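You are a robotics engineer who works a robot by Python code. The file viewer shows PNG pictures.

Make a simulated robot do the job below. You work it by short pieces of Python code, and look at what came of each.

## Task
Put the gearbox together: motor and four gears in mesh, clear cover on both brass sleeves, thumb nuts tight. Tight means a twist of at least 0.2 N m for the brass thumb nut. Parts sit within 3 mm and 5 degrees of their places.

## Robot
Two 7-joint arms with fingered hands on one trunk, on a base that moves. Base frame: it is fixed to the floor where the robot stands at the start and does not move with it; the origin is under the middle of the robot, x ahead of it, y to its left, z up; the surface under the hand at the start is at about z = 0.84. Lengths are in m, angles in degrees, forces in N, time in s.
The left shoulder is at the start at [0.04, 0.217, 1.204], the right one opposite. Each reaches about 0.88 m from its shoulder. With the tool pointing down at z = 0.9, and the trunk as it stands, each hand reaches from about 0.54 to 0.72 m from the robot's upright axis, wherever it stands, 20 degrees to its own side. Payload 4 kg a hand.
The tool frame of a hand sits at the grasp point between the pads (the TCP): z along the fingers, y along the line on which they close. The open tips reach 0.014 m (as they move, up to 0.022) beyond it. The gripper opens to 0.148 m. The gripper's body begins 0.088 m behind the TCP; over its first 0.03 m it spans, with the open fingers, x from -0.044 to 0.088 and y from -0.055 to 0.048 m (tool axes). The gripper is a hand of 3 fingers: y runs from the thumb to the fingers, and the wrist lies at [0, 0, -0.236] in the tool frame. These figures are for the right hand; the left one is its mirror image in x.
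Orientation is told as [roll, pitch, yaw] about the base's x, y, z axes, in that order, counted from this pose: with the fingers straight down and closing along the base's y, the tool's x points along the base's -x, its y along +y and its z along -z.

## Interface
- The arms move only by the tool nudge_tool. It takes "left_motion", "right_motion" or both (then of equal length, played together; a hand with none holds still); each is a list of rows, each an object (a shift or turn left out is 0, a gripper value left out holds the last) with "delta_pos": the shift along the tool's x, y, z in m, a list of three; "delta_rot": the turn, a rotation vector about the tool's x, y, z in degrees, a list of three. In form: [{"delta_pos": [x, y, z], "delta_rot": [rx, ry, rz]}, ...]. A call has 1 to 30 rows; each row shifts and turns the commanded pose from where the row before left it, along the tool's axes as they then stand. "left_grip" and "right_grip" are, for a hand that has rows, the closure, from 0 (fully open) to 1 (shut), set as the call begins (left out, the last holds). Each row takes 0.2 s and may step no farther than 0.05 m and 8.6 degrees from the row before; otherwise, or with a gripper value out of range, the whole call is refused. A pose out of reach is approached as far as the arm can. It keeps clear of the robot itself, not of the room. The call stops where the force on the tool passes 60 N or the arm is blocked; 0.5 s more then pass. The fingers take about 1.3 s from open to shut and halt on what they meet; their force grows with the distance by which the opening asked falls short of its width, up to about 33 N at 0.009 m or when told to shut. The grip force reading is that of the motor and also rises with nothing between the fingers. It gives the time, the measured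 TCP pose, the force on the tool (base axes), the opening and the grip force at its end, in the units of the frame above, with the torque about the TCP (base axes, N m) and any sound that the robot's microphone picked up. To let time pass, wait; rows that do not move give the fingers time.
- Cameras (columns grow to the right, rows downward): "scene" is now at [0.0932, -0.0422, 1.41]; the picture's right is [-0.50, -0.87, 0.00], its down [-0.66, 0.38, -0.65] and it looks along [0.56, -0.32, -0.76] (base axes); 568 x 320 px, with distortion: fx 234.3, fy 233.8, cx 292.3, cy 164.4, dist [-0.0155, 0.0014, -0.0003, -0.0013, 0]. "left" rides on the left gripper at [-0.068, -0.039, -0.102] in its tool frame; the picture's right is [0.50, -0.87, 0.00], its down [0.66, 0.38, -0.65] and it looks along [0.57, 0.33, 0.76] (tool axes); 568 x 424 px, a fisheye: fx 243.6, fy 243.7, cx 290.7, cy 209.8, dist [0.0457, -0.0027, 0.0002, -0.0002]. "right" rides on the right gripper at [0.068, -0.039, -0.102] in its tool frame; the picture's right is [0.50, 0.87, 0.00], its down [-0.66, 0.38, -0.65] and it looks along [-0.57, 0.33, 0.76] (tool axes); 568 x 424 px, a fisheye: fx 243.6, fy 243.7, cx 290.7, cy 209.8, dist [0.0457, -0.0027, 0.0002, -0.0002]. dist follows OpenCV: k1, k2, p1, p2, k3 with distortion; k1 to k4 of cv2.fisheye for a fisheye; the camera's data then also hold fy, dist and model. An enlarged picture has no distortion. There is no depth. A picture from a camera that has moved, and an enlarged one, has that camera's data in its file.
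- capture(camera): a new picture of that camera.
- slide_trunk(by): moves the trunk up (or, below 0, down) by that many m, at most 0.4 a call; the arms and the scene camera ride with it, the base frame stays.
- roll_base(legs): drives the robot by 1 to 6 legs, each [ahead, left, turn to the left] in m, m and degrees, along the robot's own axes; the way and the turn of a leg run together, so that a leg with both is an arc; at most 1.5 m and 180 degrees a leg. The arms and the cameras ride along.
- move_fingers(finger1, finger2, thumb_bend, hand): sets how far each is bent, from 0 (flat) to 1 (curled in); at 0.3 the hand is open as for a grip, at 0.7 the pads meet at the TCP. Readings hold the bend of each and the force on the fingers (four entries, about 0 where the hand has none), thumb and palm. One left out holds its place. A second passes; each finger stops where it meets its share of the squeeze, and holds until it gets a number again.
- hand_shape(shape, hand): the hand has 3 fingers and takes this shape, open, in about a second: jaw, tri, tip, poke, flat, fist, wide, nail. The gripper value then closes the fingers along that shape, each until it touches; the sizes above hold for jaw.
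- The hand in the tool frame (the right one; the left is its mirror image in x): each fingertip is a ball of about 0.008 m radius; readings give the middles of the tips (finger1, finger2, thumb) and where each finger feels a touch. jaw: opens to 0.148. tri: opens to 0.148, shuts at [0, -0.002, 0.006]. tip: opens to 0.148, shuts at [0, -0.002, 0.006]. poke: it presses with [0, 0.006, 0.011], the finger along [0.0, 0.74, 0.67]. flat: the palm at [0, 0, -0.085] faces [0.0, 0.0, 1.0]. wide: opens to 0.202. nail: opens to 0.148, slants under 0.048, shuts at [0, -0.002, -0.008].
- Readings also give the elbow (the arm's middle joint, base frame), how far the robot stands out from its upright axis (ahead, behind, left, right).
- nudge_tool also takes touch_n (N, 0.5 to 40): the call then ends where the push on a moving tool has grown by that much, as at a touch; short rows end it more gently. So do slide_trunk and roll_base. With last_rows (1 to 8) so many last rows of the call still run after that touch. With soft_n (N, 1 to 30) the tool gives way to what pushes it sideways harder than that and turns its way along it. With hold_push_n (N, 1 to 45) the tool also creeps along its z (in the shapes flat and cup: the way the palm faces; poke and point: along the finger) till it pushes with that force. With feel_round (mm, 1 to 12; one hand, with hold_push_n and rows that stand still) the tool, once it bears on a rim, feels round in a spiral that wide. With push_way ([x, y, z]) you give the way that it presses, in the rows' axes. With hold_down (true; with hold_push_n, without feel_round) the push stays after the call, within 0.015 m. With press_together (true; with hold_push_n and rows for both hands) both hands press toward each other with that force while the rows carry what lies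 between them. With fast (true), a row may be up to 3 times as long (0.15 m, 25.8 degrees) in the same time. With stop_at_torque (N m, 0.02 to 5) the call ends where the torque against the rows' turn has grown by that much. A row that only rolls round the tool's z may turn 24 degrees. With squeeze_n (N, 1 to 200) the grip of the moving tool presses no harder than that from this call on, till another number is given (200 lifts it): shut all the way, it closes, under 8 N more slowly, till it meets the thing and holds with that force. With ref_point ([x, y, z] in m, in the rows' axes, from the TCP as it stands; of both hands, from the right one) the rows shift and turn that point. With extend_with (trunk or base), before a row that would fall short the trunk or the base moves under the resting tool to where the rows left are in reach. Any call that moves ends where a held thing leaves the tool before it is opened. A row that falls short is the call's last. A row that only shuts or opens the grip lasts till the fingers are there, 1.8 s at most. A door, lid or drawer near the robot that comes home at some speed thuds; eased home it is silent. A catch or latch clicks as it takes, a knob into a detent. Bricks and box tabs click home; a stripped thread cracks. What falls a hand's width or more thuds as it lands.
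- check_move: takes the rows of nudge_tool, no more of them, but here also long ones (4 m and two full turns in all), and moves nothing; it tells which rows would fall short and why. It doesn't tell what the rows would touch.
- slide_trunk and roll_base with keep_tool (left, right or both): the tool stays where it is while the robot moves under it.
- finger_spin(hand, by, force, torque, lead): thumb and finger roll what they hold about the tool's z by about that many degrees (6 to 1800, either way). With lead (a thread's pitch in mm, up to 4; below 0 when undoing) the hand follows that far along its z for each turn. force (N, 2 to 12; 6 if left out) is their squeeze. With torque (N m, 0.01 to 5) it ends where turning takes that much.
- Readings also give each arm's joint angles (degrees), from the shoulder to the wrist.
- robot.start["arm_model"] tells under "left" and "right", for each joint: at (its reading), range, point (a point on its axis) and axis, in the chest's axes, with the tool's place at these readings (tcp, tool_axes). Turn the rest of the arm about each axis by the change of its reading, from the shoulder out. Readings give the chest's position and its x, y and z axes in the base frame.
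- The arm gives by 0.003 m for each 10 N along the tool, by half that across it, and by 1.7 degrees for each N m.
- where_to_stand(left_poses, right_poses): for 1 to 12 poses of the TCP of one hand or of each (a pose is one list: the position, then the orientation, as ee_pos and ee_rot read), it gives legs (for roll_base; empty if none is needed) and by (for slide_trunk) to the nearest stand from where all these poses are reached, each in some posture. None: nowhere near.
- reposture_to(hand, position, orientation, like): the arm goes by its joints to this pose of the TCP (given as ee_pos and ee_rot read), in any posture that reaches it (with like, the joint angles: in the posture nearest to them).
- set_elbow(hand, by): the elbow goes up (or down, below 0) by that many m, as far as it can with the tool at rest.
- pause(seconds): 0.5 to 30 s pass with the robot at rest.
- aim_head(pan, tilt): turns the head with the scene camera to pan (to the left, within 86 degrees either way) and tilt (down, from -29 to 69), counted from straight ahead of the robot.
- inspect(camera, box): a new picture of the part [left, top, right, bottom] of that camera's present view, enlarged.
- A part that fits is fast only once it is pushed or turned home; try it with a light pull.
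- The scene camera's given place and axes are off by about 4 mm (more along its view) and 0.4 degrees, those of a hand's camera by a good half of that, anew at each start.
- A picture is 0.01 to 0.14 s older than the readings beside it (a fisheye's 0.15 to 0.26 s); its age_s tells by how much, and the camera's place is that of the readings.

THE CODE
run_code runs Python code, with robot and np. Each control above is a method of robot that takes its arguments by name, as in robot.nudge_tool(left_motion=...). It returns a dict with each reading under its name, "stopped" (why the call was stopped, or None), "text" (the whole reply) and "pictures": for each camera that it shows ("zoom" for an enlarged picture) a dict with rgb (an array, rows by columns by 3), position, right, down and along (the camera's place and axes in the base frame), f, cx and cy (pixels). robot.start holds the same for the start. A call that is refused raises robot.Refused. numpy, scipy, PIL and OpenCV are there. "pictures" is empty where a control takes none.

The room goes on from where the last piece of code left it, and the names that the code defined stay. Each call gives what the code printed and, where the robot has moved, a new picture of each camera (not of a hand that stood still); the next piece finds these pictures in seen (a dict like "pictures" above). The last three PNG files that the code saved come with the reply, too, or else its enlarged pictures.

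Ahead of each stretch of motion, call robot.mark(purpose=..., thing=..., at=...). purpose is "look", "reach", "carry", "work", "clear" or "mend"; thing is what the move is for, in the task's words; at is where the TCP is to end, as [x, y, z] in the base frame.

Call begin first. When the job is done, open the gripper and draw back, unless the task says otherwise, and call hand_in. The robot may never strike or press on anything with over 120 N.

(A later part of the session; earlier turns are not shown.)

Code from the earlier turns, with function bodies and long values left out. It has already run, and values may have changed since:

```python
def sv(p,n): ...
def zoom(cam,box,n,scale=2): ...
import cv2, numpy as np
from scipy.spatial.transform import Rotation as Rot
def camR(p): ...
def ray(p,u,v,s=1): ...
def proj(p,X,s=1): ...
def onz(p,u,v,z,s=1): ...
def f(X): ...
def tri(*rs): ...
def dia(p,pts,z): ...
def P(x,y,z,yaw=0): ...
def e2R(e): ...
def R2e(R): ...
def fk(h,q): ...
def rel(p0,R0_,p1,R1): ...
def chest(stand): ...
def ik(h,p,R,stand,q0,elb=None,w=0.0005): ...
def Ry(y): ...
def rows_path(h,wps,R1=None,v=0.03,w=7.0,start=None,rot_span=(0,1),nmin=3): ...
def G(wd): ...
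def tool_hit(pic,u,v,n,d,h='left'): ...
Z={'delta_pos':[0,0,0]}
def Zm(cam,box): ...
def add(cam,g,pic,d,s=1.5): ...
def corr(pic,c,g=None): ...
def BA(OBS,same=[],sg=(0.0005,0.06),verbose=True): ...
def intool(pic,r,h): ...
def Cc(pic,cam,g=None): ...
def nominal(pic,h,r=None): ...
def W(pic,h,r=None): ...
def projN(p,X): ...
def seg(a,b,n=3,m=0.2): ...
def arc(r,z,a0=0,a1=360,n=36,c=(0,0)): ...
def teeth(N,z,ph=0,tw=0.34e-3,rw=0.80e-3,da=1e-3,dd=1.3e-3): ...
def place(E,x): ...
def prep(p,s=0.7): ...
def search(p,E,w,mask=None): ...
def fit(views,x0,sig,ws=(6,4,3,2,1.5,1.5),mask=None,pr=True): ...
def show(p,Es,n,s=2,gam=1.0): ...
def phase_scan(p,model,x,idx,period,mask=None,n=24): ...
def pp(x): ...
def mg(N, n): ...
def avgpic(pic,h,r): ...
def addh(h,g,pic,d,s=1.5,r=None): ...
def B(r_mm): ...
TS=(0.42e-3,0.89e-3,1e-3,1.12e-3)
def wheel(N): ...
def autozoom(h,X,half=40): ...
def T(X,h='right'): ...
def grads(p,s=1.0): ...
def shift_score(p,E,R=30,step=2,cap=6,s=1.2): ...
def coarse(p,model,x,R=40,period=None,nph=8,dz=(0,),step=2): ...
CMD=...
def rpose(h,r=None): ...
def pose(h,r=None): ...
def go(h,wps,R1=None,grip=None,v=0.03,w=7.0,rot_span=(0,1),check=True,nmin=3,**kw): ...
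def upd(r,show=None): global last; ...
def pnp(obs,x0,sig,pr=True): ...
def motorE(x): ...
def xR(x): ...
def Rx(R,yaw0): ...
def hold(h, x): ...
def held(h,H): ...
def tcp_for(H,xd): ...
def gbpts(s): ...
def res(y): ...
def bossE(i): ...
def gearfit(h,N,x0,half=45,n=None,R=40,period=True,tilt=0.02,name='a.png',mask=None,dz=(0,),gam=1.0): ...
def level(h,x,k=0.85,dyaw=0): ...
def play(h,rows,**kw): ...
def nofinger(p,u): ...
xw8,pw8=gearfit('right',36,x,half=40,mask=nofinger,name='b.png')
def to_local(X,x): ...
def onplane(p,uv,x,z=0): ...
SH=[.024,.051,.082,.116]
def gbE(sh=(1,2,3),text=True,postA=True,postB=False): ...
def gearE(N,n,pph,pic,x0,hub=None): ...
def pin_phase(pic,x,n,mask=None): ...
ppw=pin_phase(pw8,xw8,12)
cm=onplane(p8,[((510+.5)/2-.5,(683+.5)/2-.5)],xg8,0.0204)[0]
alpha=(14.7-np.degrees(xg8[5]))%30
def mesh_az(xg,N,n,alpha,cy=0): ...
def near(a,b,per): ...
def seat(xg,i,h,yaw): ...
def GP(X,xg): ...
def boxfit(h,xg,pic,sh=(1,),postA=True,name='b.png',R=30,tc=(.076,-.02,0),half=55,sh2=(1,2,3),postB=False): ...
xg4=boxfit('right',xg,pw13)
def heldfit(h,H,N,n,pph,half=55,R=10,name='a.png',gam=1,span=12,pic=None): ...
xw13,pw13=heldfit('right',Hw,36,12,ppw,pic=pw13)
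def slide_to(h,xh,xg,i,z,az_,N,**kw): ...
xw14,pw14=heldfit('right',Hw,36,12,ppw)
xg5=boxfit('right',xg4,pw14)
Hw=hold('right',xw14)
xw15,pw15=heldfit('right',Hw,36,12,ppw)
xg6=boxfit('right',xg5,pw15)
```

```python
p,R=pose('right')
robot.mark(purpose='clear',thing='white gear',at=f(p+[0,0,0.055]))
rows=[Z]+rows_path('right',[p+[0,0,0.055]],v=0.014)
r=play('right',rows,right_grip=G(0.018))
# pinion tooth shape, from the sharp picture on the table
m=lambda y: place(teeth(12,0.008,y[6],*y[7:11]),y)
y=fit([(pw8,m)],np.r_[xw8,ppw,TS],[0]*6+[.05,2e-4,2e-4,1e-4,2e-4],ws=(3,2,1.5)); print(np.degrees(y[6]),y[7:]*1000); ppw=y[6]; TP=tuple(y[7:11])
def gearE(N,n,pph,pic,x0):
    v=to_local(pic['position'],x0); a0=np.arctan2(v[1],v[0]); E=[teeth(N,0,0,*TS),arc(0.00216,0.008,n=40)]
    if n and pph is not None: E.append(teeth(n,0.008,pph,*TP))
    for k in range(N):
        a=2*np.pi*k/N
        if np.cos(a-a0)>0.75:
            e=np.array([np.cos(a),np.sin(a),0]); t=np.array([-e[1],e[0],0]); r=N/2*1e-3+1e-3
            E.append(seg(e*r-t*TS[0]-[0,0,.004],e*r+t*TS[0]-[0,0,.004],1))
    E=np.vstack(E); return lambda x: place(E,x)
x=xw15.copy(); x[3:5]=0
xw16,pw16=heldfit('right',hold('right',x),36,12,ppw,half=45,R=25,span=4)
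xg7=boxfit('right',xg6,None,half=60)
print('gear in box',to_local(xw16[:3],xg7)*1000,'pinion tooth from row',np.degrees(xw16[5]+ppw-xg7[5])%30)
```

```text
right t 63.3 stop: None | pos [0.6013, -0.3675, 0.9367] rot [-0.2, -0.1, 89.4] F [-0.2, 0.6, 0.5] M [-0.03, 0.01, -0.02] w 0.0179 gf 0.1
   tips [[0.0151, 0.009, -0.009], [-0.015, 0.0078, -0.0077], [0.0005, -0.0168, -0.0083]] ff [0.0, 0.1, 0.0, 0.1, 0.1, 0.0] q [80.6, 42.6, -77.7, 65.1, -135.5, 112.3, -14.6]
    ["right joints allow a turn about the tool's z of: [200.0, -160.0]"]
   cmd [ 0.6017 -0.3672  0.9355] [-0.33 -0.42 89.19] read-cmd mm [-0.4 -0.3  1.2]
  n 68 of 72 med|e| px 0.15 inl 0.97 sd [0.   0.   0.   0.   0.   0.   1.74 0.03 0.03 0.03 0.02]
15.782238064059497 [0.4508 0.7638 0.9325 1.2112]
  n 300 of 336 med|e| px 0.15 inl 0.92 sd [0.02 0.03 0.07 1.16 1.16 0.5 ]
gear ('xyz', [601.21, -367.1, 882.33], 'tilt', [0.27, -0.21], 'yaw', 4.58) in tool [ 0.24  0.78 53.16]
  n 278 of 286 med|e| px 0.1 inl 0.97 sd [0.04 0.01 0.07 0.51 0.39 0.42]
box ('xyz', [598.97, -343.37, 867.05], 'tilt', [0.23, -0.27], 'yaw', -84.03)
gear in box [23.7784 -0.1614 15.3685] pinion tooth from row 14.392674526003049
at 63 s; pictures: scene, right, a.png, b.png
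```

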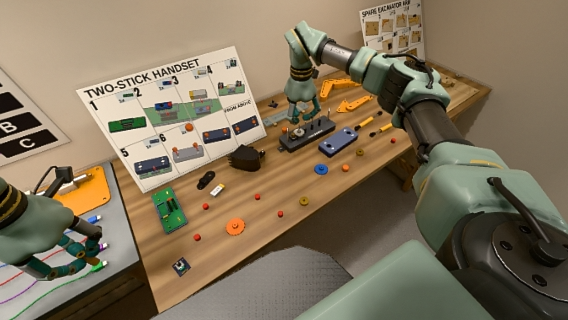

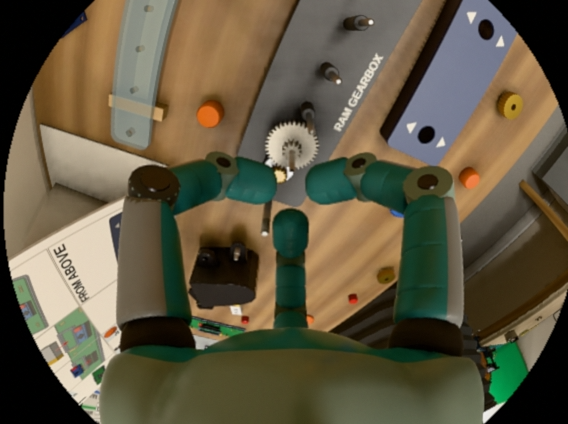

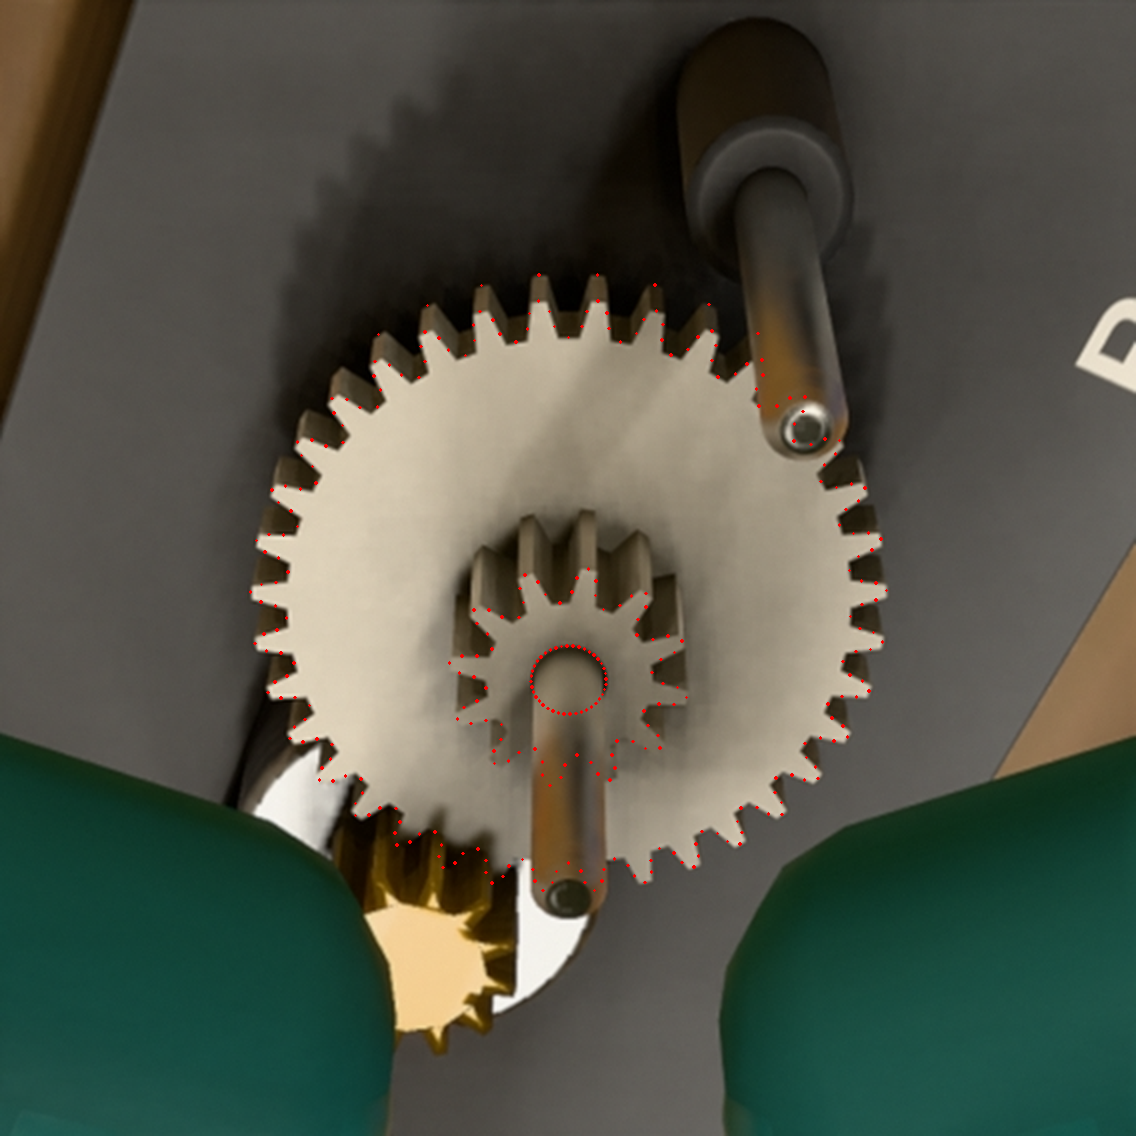

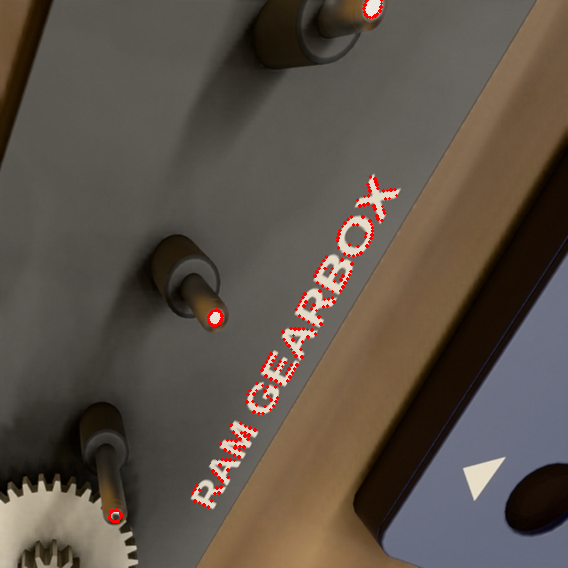

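```python
print(pw16['age_s'])
xw16,pw16=heldfit('right',hold('right',xw16),36,12,ppw,half=45,R=25,span=2)
xg7=boxfit('right',xg7,None,half=60)
print('gear in box',to_local(xw16[:3],xg7)*1000,'pinion tooth from row',np.degrees(xw16[5]+ppw-xg7[5])%30)
xg7b=boxfit('right',xg7,pw16,sh=(0,1),postA=False,half=60)
print('gear in box',to_local(xw16[:3],xg7b)*1000)
```

```text
0.192
  n 297 of 336 med|e| px 0.15 inl 0.93 sd [0.02 0.03 0.07 1.14 1.16 0.49]
gear ('xyz', [601.22, -367.08, 882.28], 'tilt', [0.25, -0.25], 'yaw', 4.58) in tool [ 0.23  0.77 53.21]
  n 275 of 286 med|e| px 0.08 inl 0.97 sd [0.05 0.01 0.08 0.53 0.43 0.45]
box ('xyz', [598.96, -343.36, 867.04], 'tilt', [0.23, -0.27], 'yaw', -84.01)
gear in box [23.7764 -0.145  15.3217] pinion tooth from row 14.374925684160928
  n 304 of 326 med|e| px 0.14 inl 0.88 sd [0.04 0.01 0.08 0.54 0.39 0.35]
box ('xyz', [598.88, -343.33, 867.21], 'tilt', [0.09, -0.49], 'yaw', -83.89)
gear in box [23.8585 -0.0734 15.0851]
at 63 s; pictures: a.png, b.png
```

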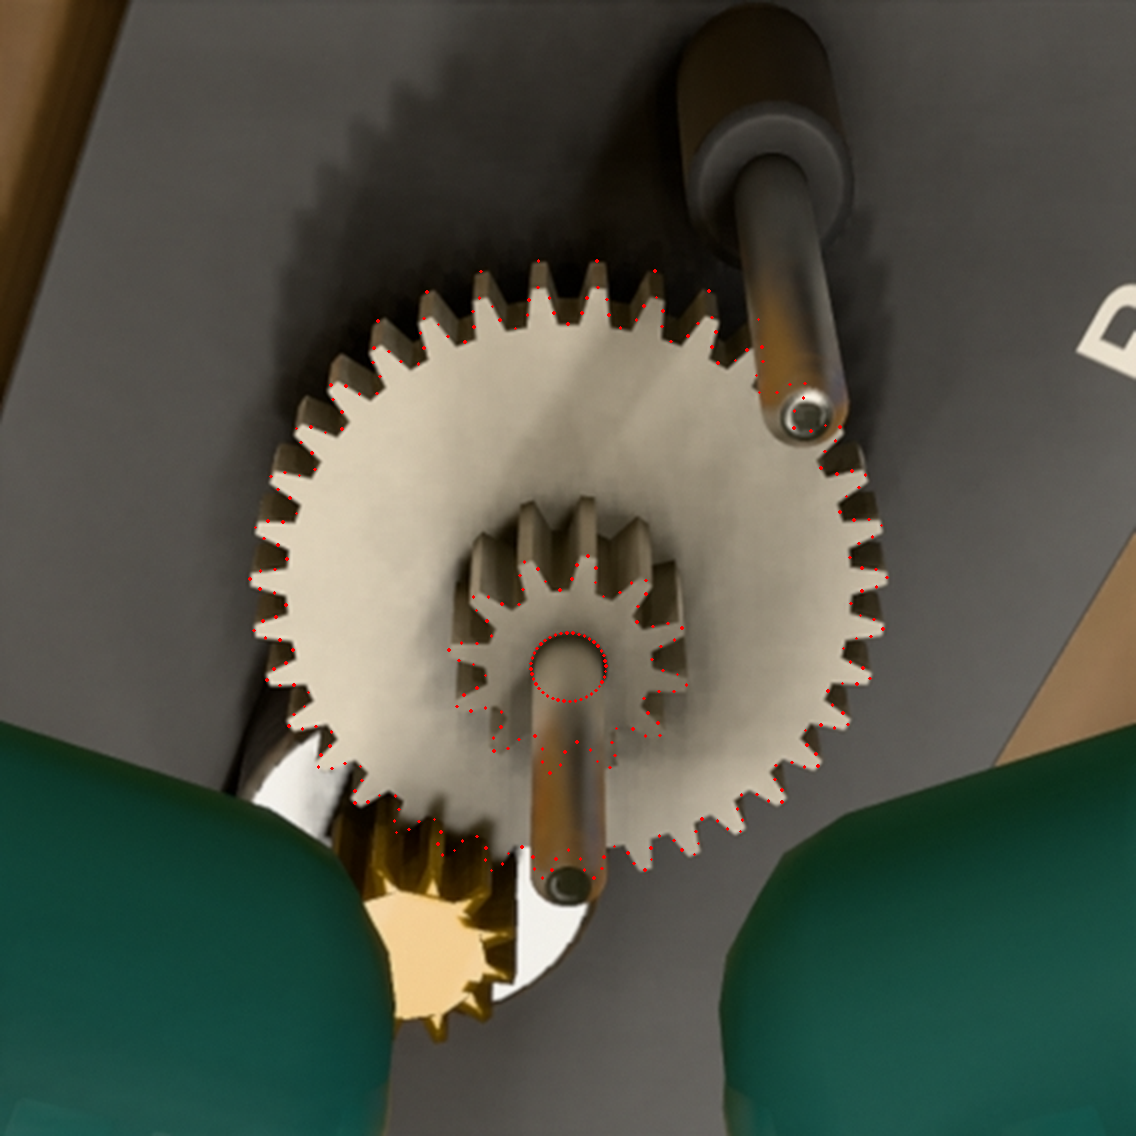

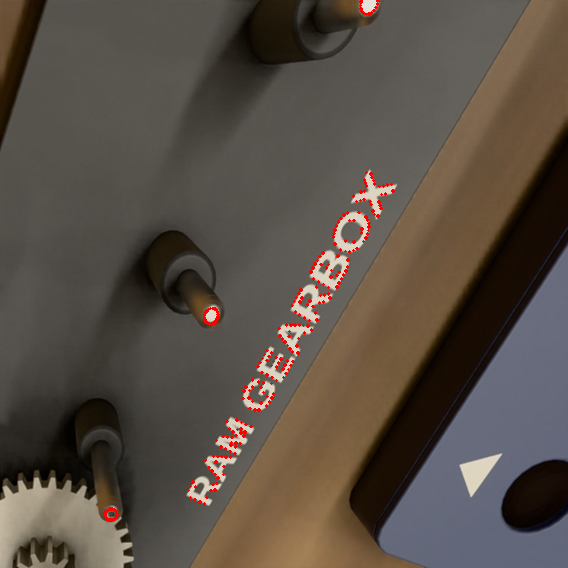

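```python
E=[place(arc(.00425,h,n=40,c=(SH[1],0)),xg7) for h in (0,.0173,.0193)]+[place(arc(.00475,.0204,n=30,c=(0,0)),xg7)]
show(pw16,E,'a.png')
sm=zoom('scene',[272,112,312,142],'c.png')
```

```text
at 63 s; pictures: a.png, c.png
```

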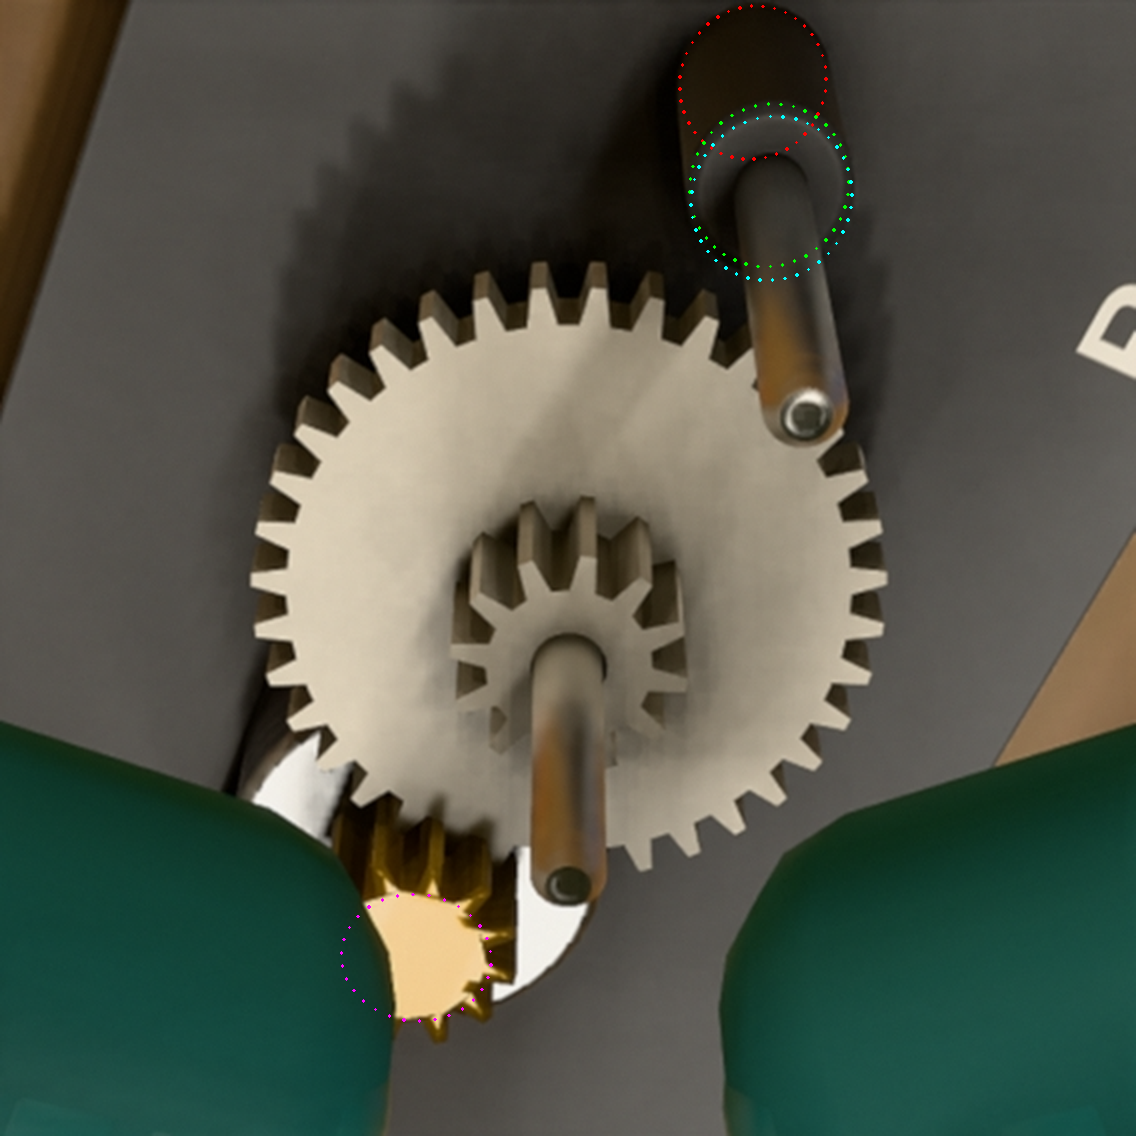

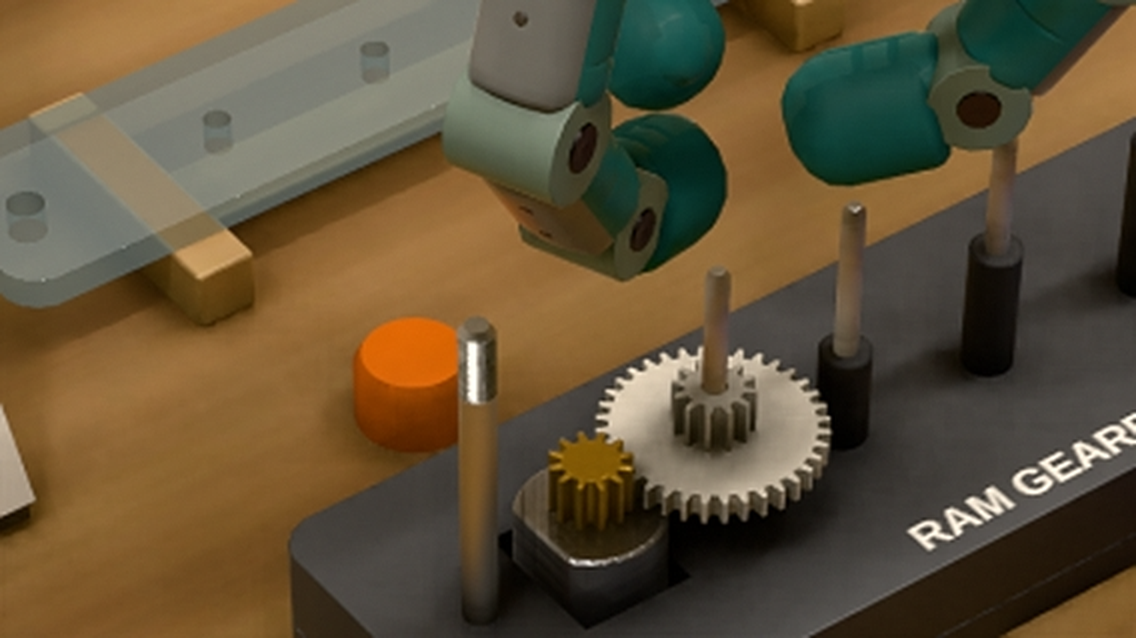

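```python
AL={'white':14.4}
def go(h,wps,R1=None,grip=None,v=0.03,w=7.0,rot_span=(0,1),check=True,nmin=3,settle=1,pre=0,**kw):
    rows=[Z]*pre+rows_path(h,wps,R1,v,w,rot_span=rot_span,nmin=nmin)+[Z]*settle
    assert len(rows)<=30,len(rows)
    if check:
        c=robot.check_move(**{h+'_motion':rows})
        if 'every row' not in c['text']: print('CHECK:',c['text']); raise RuntimeError('not reachable')
    if grip is not None: kw[h+'_grip']=grip
    return play(h,rows,**kw)
robot.mark(purpose='reach',thing='blue gear',at=[0.4518,-0.361,0.868])
r=go('right',[[0.55,-0.364,0.935],[0.47,-0.3615,0.90],[0.4518,-0.361,0.868]],Ry(98.4),grip=G(0.022),v=0.028)
xb1,pb1=gearfit('right',42,np.r_[0.4518,-0.361,0.8437,0,0,np.radians(2.57)],half=50,mask=None)
ppb=pin_phase(pb1,xb1,14); print(np.degrees(ppb)); show(pb1,gearE(42,14,ppb,pb1,xb1)(xb1),'a.png')
```

```text
right t 65.6 stop: None | pos [0.4515, -0.3592, 0.8705] rot [-0.1, -0.1, 98.4] F [-0.7, 0.2, -0.3] M [-0.01, 0.0, -0.01] w 0.0212 gf 0.2
   tips [[0.016, 0.0096, -0.0074], [-0.0171, 0.0097, -0.0084], [-0.0005, -0.019, -0.0085]] ff [0.2, 0.1, 0.1, 0.1, 0.0, 0.1] q [65.4, 61.9, -75.3, 105.4, -135.6, 103.7, 1.7]
    ["right joints allow a turn about the tool's z of: [190.0, -180.0]"]
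   cmd [ 0.4518 -0.361   0.868 ] [ 0.   0.  98.4] read-cmd mm [-0.3  1.8  2.5]
  n 162 of 252 med|e| px 0.15 inl 0.98 sd [0.03 0.03 0.08 1.31 1.49 0.51]
('xyz', [451.24, -361.35, 841.72], 'tilt', [-0.25, -0.13], 'yaw', 2.81)
  n 78 of 84 med|e| px 0.44 inl 0.73 sd [0.   0.   0.   0.   0.   0.   2.04]
4.943737962224813
at 66 s; pictures: scene, right, a.png
```

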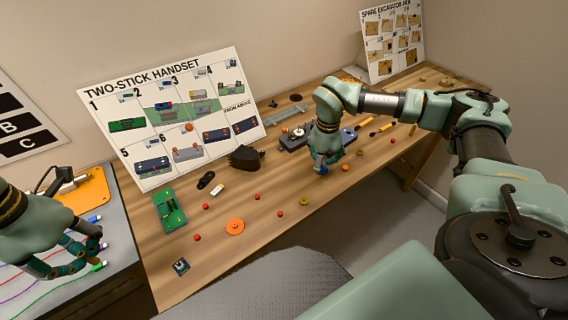

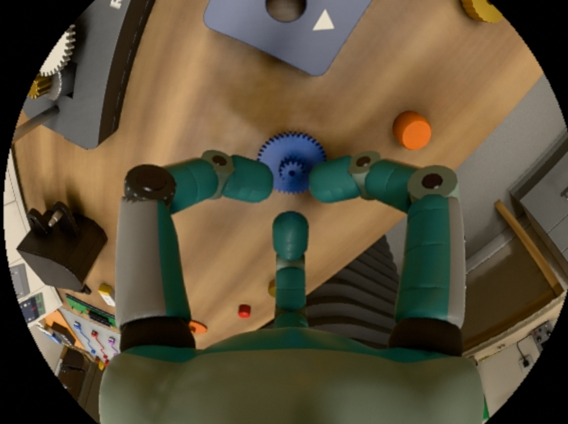

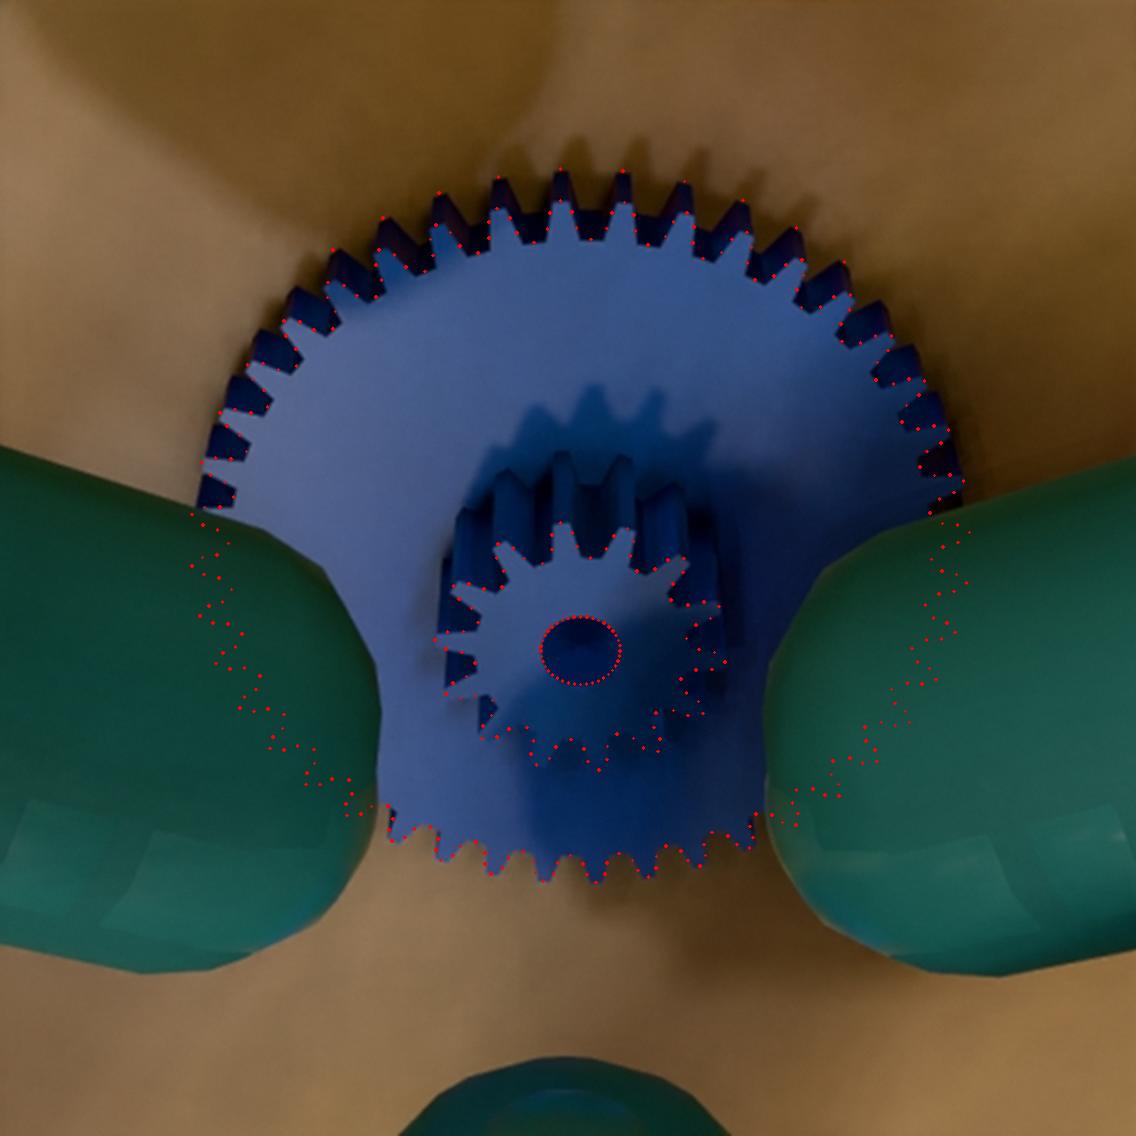

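```python
m=lambda y: place(teeth(14,0.008,y[6],*y[7:11]),y)
y=fit([(pb1,m)],np.r_[xb1,ppb,TP],[0]*6+[.05,2e-4,2e-4,1e-4,2e-4],ws=(3,2,1.5)); print(np.degrees(y[6]),y[7:]*1000); ppb=y[6]
pt=xb1[:3]+[0,0,-0.001]
robot.mark(purpose='reach',thing='blue gear',at=f(pt))
r=go('right',[pt+[0,0,0.012],pt],v=0.004,touch_n=2.5,settle=0)
xb2,pb2=gearfit('right',42,xb1,half=60,period=False,mask=None); print(T(xb2[:3]))
```

```text
n 79 of 84 med|e| px 0.14 inl 0.96 sd [0.   0.   0.   0.   0.   0.   1.51 0.03 0.03 0.02 0.02]
4.9521975391318005 [0.4584 0.7971 0.9454 1.1961]
right t 68.2 stop: stopped in row 10 (right hand): the force on the tool changed by as much as was asked; the commanded pose now lies on the row's line, as far along as the tool got | pos [0.4506, -0.362, 0.8436] rot [-0.1, -0.1, 98.4] F [-0.8, -0.9, 1.9] M [0.01, 0.03, 0.0] w 0.0218 gf 0.0
   tips [[0.016, 0.0096, -0.0074], [-0.0164, 0.0089, -0.0079], [-0.0005, -0.019, -0.0085]] ff [0.2, 0.6, 0.1, 0.0, 0.4, 0.1] q [62.3, 61.3, -75.4, 103.7, -136.1, 100.2, 2.5]
    ['right_touch: [-, [-0.0136, 0.0092, 0.0001], [-0.0008, -0.0195, 0.0004]]', "right joints allow a turn about the tool's z of: [190.0, -180.0]"]
   cmd [ 0.4512 -0.3613  0.8407] [ 0.   0.  98.4] read-cmd mm [-0.6 -0.7  2.9]
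   stopped on the line at [ 0.4512 -0.3613  0.8436] [ 0.   0.  98.4]
  n 115 of 252 med|e| px 0.14 inl 0.97 sd [0.04 0.05 0.1  1.4  1.51 0.56]
('xyz', [451.91, -360.13, 843.81], 'tilt', [-0.04, -0.0], 'yaw', 2.78)
[-1.11 -0.84 -0.25]
at 68 s; pictures: scene, right, a.png
```

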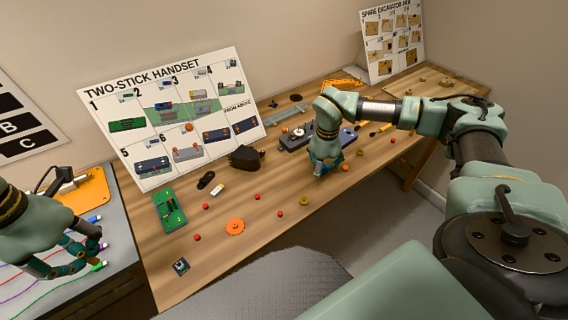

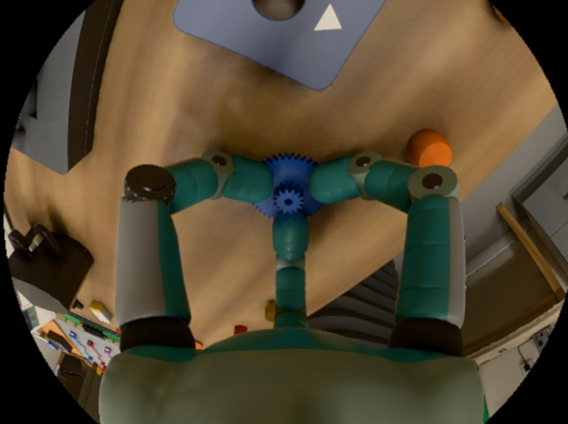

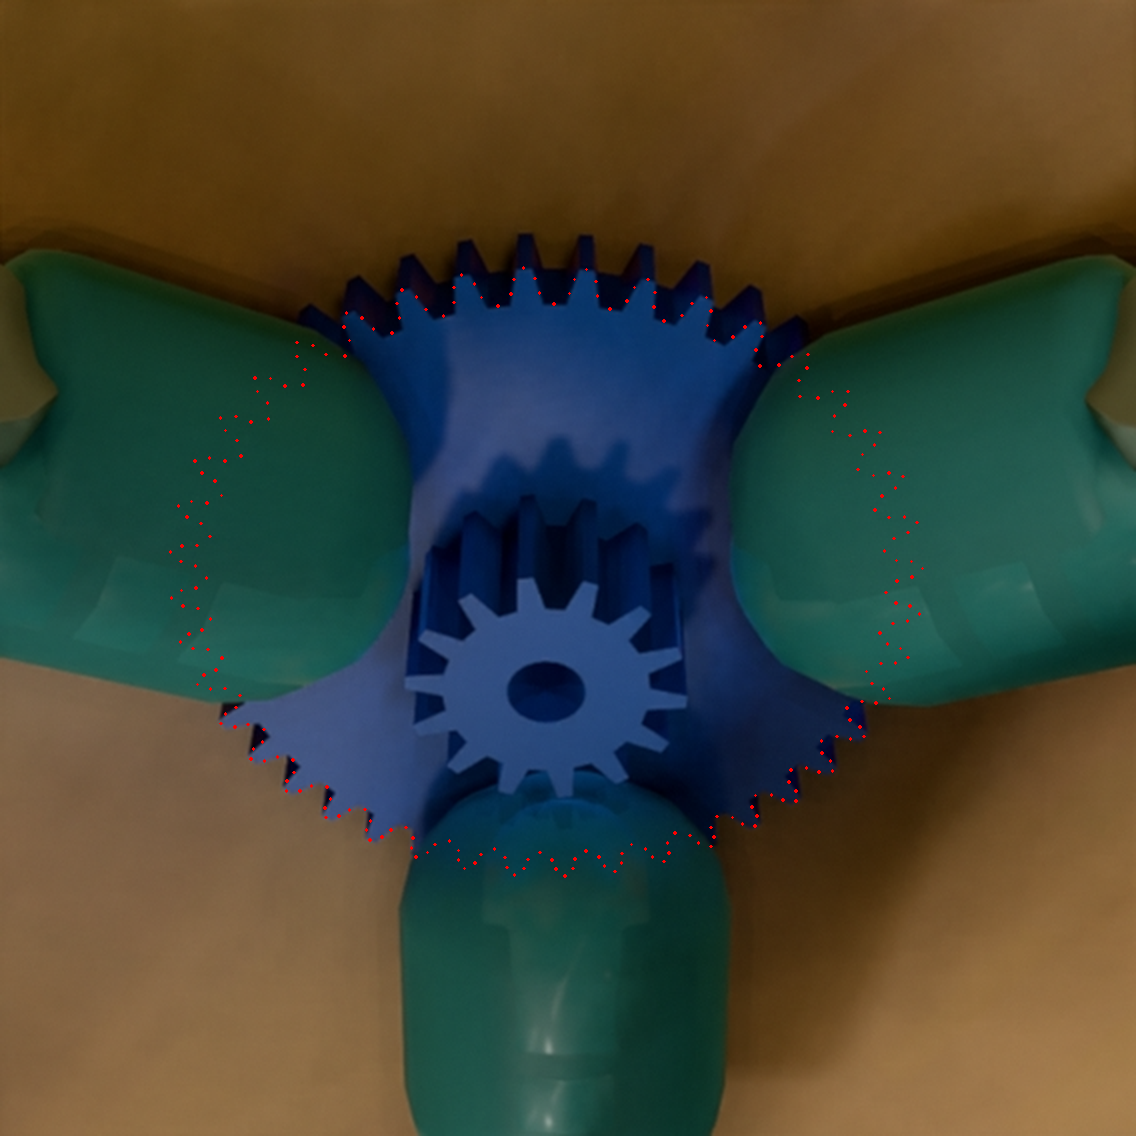

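```python
def nail_close(h):
    c0=pose(h); r=play(h,[Z,Z,Z],**{h+'_grip':1.0},squeeze_n=5,hold_push_n=3)
    CMD[h]=(c0[0]-[0,0,0.001],c0[1]); return r
nail_close('right')
p,R=pose('right'); x=xb2.copy(); x[:3]=p+[0,0,0.001]
xb3,pb3=heldfit('right',hold('right',x),42,14,ppb,half=60,R=16,span=5)
```

```text
right t 69.8 stop: None | pos [0.4513, -0.3627, 0.844] rot [-0.2, -0.1, 98.4] F [0.3, -0.9, 3.2] M [0.04, -0.03, -0.02] w 0.011 gf 5.6
   tips [[0.0096, 0.006, -0.009], [-0.0113, 0.0072, -0.0085], [0.0006, -0.0124, -0.0086]] ff [3.6, 5.2, 0.0, 0.0, 6.2, 0.0] q [62.2, 61.3, -75.4, 103.7, -136.1, 100.0, 2.5]
    ['right_mean force: [0.22, 0.46, 2.13]', 'right_touch: [[0.005, 0.0029, -0.0079], [-0.0069, 0.0044, -0.0082], [0.0004, -0.0091, -0.0058]]', "right joints allow a turn about the tool's z of: [190.0, -180.0]"]
   cmd [ 0.4512 -0.3613  0.8436] [ 0.   0.  98.4] read-cmd mm [ 0.1 -1.4  0.4]
  n 172 of 386 med|e| px 0.18 inl 0.94 sd [0.04 0.05 0.07 1.31 1.51 0.69]
gear ('xyz', [451.32, -360.47, 843.3], 'tilt', [-0.1, -0.01], 'yaw', 3.57) in tool [-0.85 -0.21 -0.75]
at 70 s; pictures: scene, right, a.png
```

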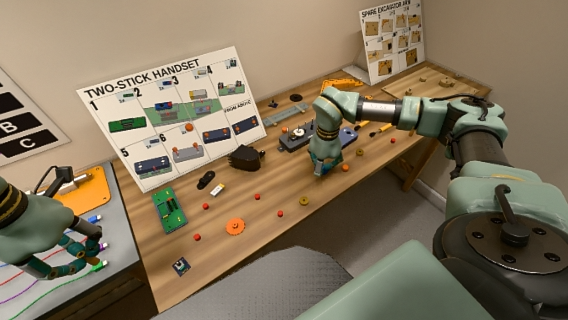

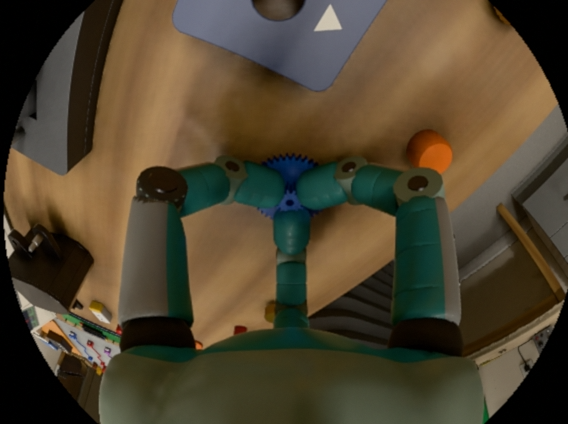

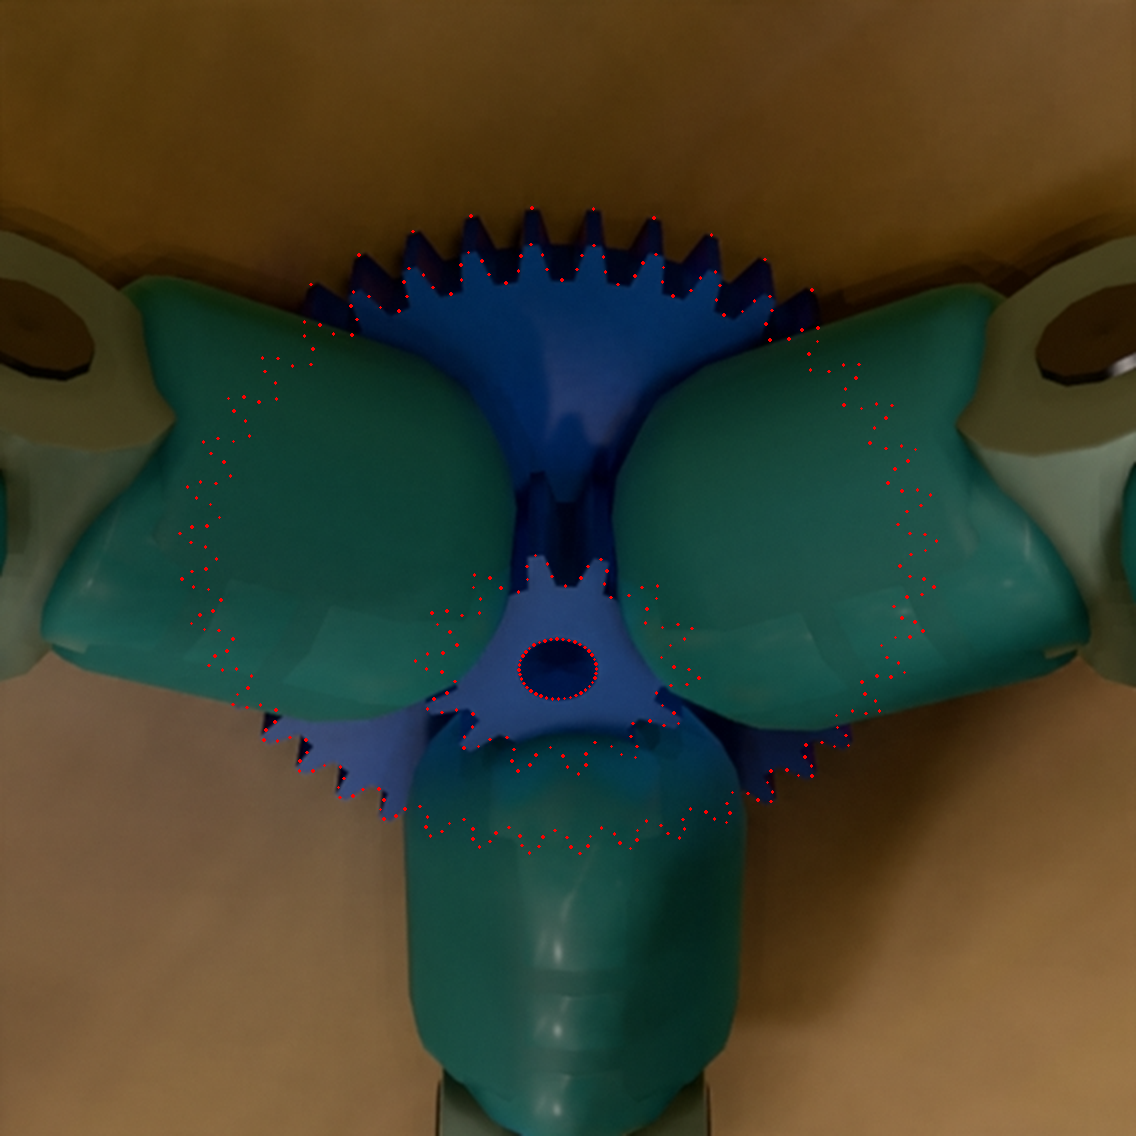

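```python
Hb=hold('right',xb3); p,R=pose('right')
robot.mark(purpose='carry',thing='blue gear',at=[0.6046,-0.3950,0.921])
def carry(h,wps,R1,v=0.026,rot_span=(0.1,0.9),settle=2,lift=2,**kw):
    p,R=pose(h); rows=[{'delta_pos':(R.T@[0,0,0.008]).tolist()}]*lift
    rows=rows+rows_path(h,wps,R1,v,start=(p+[0,0,0.008*lift],R),rot_span=rot_span)+[Z]*settle
    assert len(rows)<=30,len(rows)
    c=robot.check_move(**{h+'_motion':rows})
    if 'every row' not in c['text']: print('CHECK:',c['text']); raise RuntimeError('not reachable')
    return play(h,rows,**kw)
r=carry('right',[p+[0.008,-0.001,0.048],[0.52,-0.378,0.933],[0.585,-0.392,0.934],[0.6046,-0.3950,0.922]],Ry(97.2))
xb4,pb4=heldfit('right',Hb,42,14,ppb,half=60,R=14,span=6)
xg8_=boxfit('right',xg4,pb4,sh=(0,2),postA=True,half=60,sh2=(2,3))
print('gear in box',to_local(xb4[:3],xg8_)*1000,'want tooth',mesh_az(xg8_,42,12,AL['white'],-0.0001))
show(pb4,[gearE(42,14,ppb,pb4,xb4)(xb4),gbE((0,2),True)(xg8_)],'a.png')
```

```text
right t 73.3 stop: None | pos [0.6043, -0.3958, 0.9205] rot [0.2, 0.4, 97.4] F [0.2, -0.1, 0.2] M [-0.04, 0.01, 0.03] w 0.0109 gf 5.4
   tips [[0.0096, 0.006, -0.009], [-0.0113, 0.0057, -0.0091], [0.0006, -0.0124, -0.0086]] ff [2.7, 4.1, 0.0, 0.1, 4.5, 0.0] q [80.7, 42.9, -80.2, 59.9, -133.0, 108.7, -25.7]
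    ['right_mean force: [0.2, -0.12, -0.39]', 'right_touch: [[0.0056, 0.0032, -0.0083], [-0.0068, 0.0033, -0.0082], [-0.0013, -0.0073, -0.008]]', "right joints allow a turn about the tool's z of: [210.0, -150.0]"]
   cmd [ 0.6046 -0.395   0.922 ] [ 0.   0.  97.2] read-cmd mm [-0.3 -0.8 -1.5]
  n 161 of 386 med|e| px 0.23 inl 0.94 sd [0.04 0.05 0.07 1.62 1.78 0.89]
gear ('xyz', [604.87, -394.22, 922.54], 'tilt', [-1.29, 0.17], 'yaw', 1.49) in tool [-0.74 -0.36 -0.54]
  n 269 of 330 med|e| px 0.13 inl 0.91 sd [0.06 0.02 0.08 0.5  0.44 0.46]
box ('xyz', [599.07, -342.6, 865.59], 'tilt', [0.01, -0.3], 'yaw', -83.73)
gear in box [51.9659  0.4162 56.9302] want tooth 2.432017399810144
at 73 s; pictures: scene, right, b.png, a.png
```

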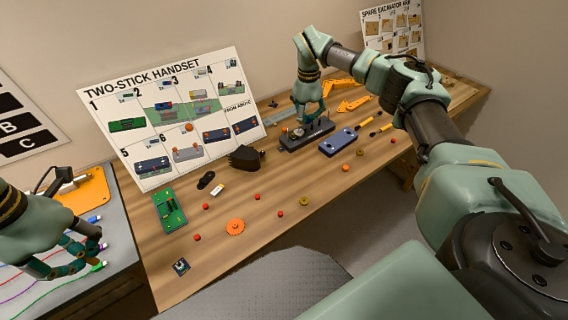

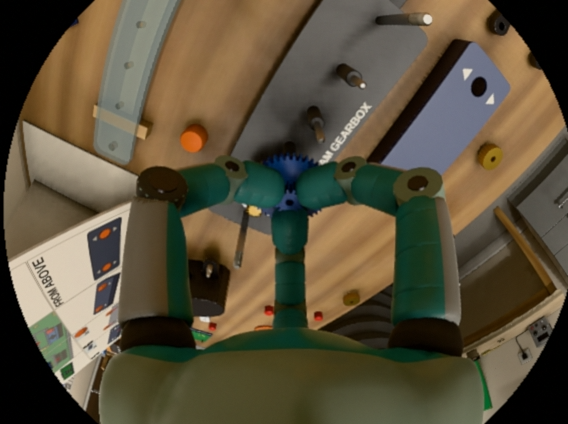

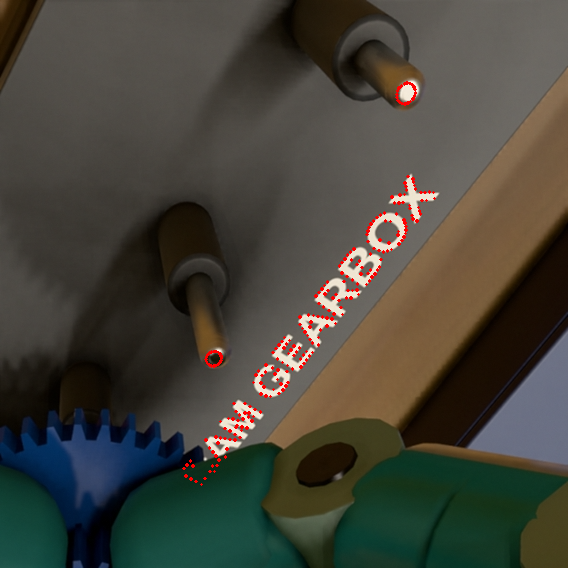

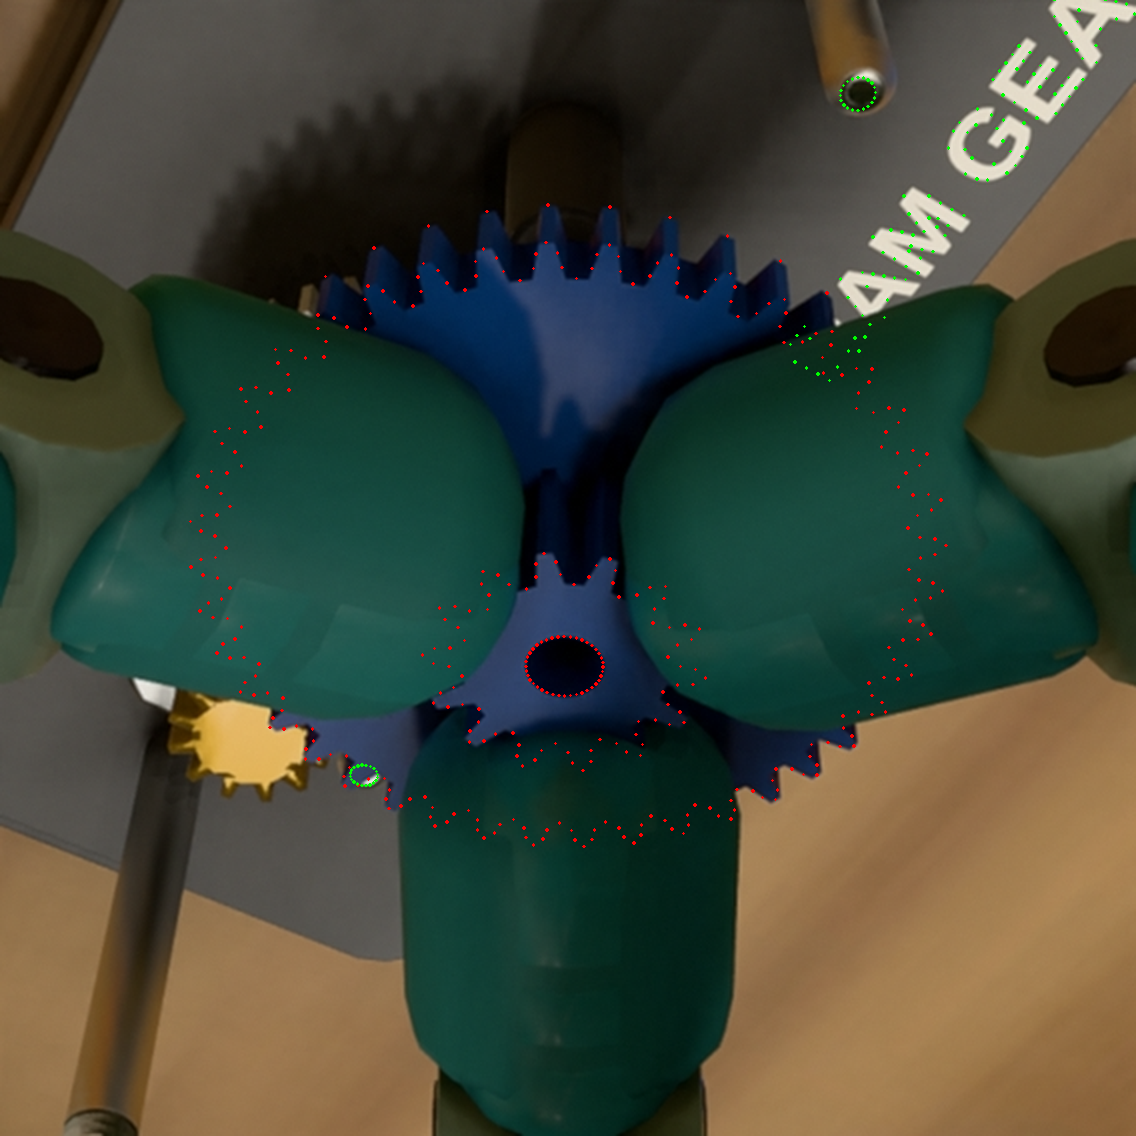

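```python
def onto(h,xh,xg,i,az_,N,k=0.6,depth=0.007,**kw):
    H=hold(h,xh); yw_=near(az_,np.degrees(xh[5]),360/N)
    def sd(z):
        x=seat(xg,i,z,yw_); x[3:5]=x[3:5]*k+xh[3:5]*(1-k); b=GP([0,0,-0.004],x); x[:3]+=GP([SH[i],0,z-0.004],xg)-b; return x
    pt,Rt=tcp_for(H,sd(0.0472+0.004+0.002)); pt2,_=tcp_for(H,sd(0.0472+0.004-depth)); print(pt-pose(h)[0],R2e(Rt))
    return go(h,[pt,pt2],Rt,v=0.002,rot_span=(0,0.3),touch_n=1.5,**kw)
Hb=hold('right',xb4)
robot.mark(purpose='carry',thing='blue gear',at=[0.6042,-0.394,0.909])
r=onto('right',xb4,xg8_,1,2.43,42)
xb5,pb5=heldfit('right',Hb,42,14,ppb,half=60,R=14,span=6)
xg9=boxfit('right',xg8_,pb5,sh=(2,),postA=True,half=60,sh2=(2,3))
print('gear in box',to_local(xb5[:3],xg9)*1000,'want tooth',mesh_az(xg9,42,12,AL['white'],-0.0001))
```

```text
[-0.0005  0.001  -0.0037] [-0.3156 -0.7459 98.1449]
right t 75.5 stop: None | pos [0.6034, -0.3949, 0.909] rot [-0.4, -0.5, 97.9] F [-1.1, 0.0, 0.3] M [0.0, -0.01, 0.0] w 0.0108 gf 4.8
   tips [[0.011, 0.0057, -0.0092], [-0.0108, 0.0073, -0.008], [0.0006, -0.0124, -0.0086]] ff [2.9, 4.1, 0.0, 0.1, 3.2, 0.0] q [79.0, 43.1, -79.2, 59.6, -132.1, 106.7, -25.9]
    ['right_touch: [[0.0064, 0.0026, -0.0078], [-0.0066, 0.0042, -0.0075], [-0.0012, -0.0069, -0.0104]]', "right joints allow a turn about the tool's z of: [210.0, -150.0]"]
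   cmd [ 0.6042 -0.394   0.9093] [-0.32 -0.75 98.14] read-cmd mm [-0.8 -0.9 -0.3]
  n 160 of 386 med|e| px 0.19 inl 0.97 sd [0.03 0.05 0.07 1.44 1.86 0.76]
gear ('xyz', [604.1, -393.42, 909.61], 'tilt', [0.05, 0.01], 'yaw', 3.82) in tool [-0.63 -0.02 -0.35]
  n 236 of 310 med|e| px 0.18 inl 0.86 sd [0.06 0.02 0.11 0.56 0.38 0.55]
box ('xyz', [598.25, -342.82, 865.07], 'tilt', [0.16, -0.21], 'yaw', -83.34)
gear in box [50.8337  0.1267 44.6689] want tooth 2.8139428096193004
at 75 s; pictures: scene, right, a.png, b.png
```

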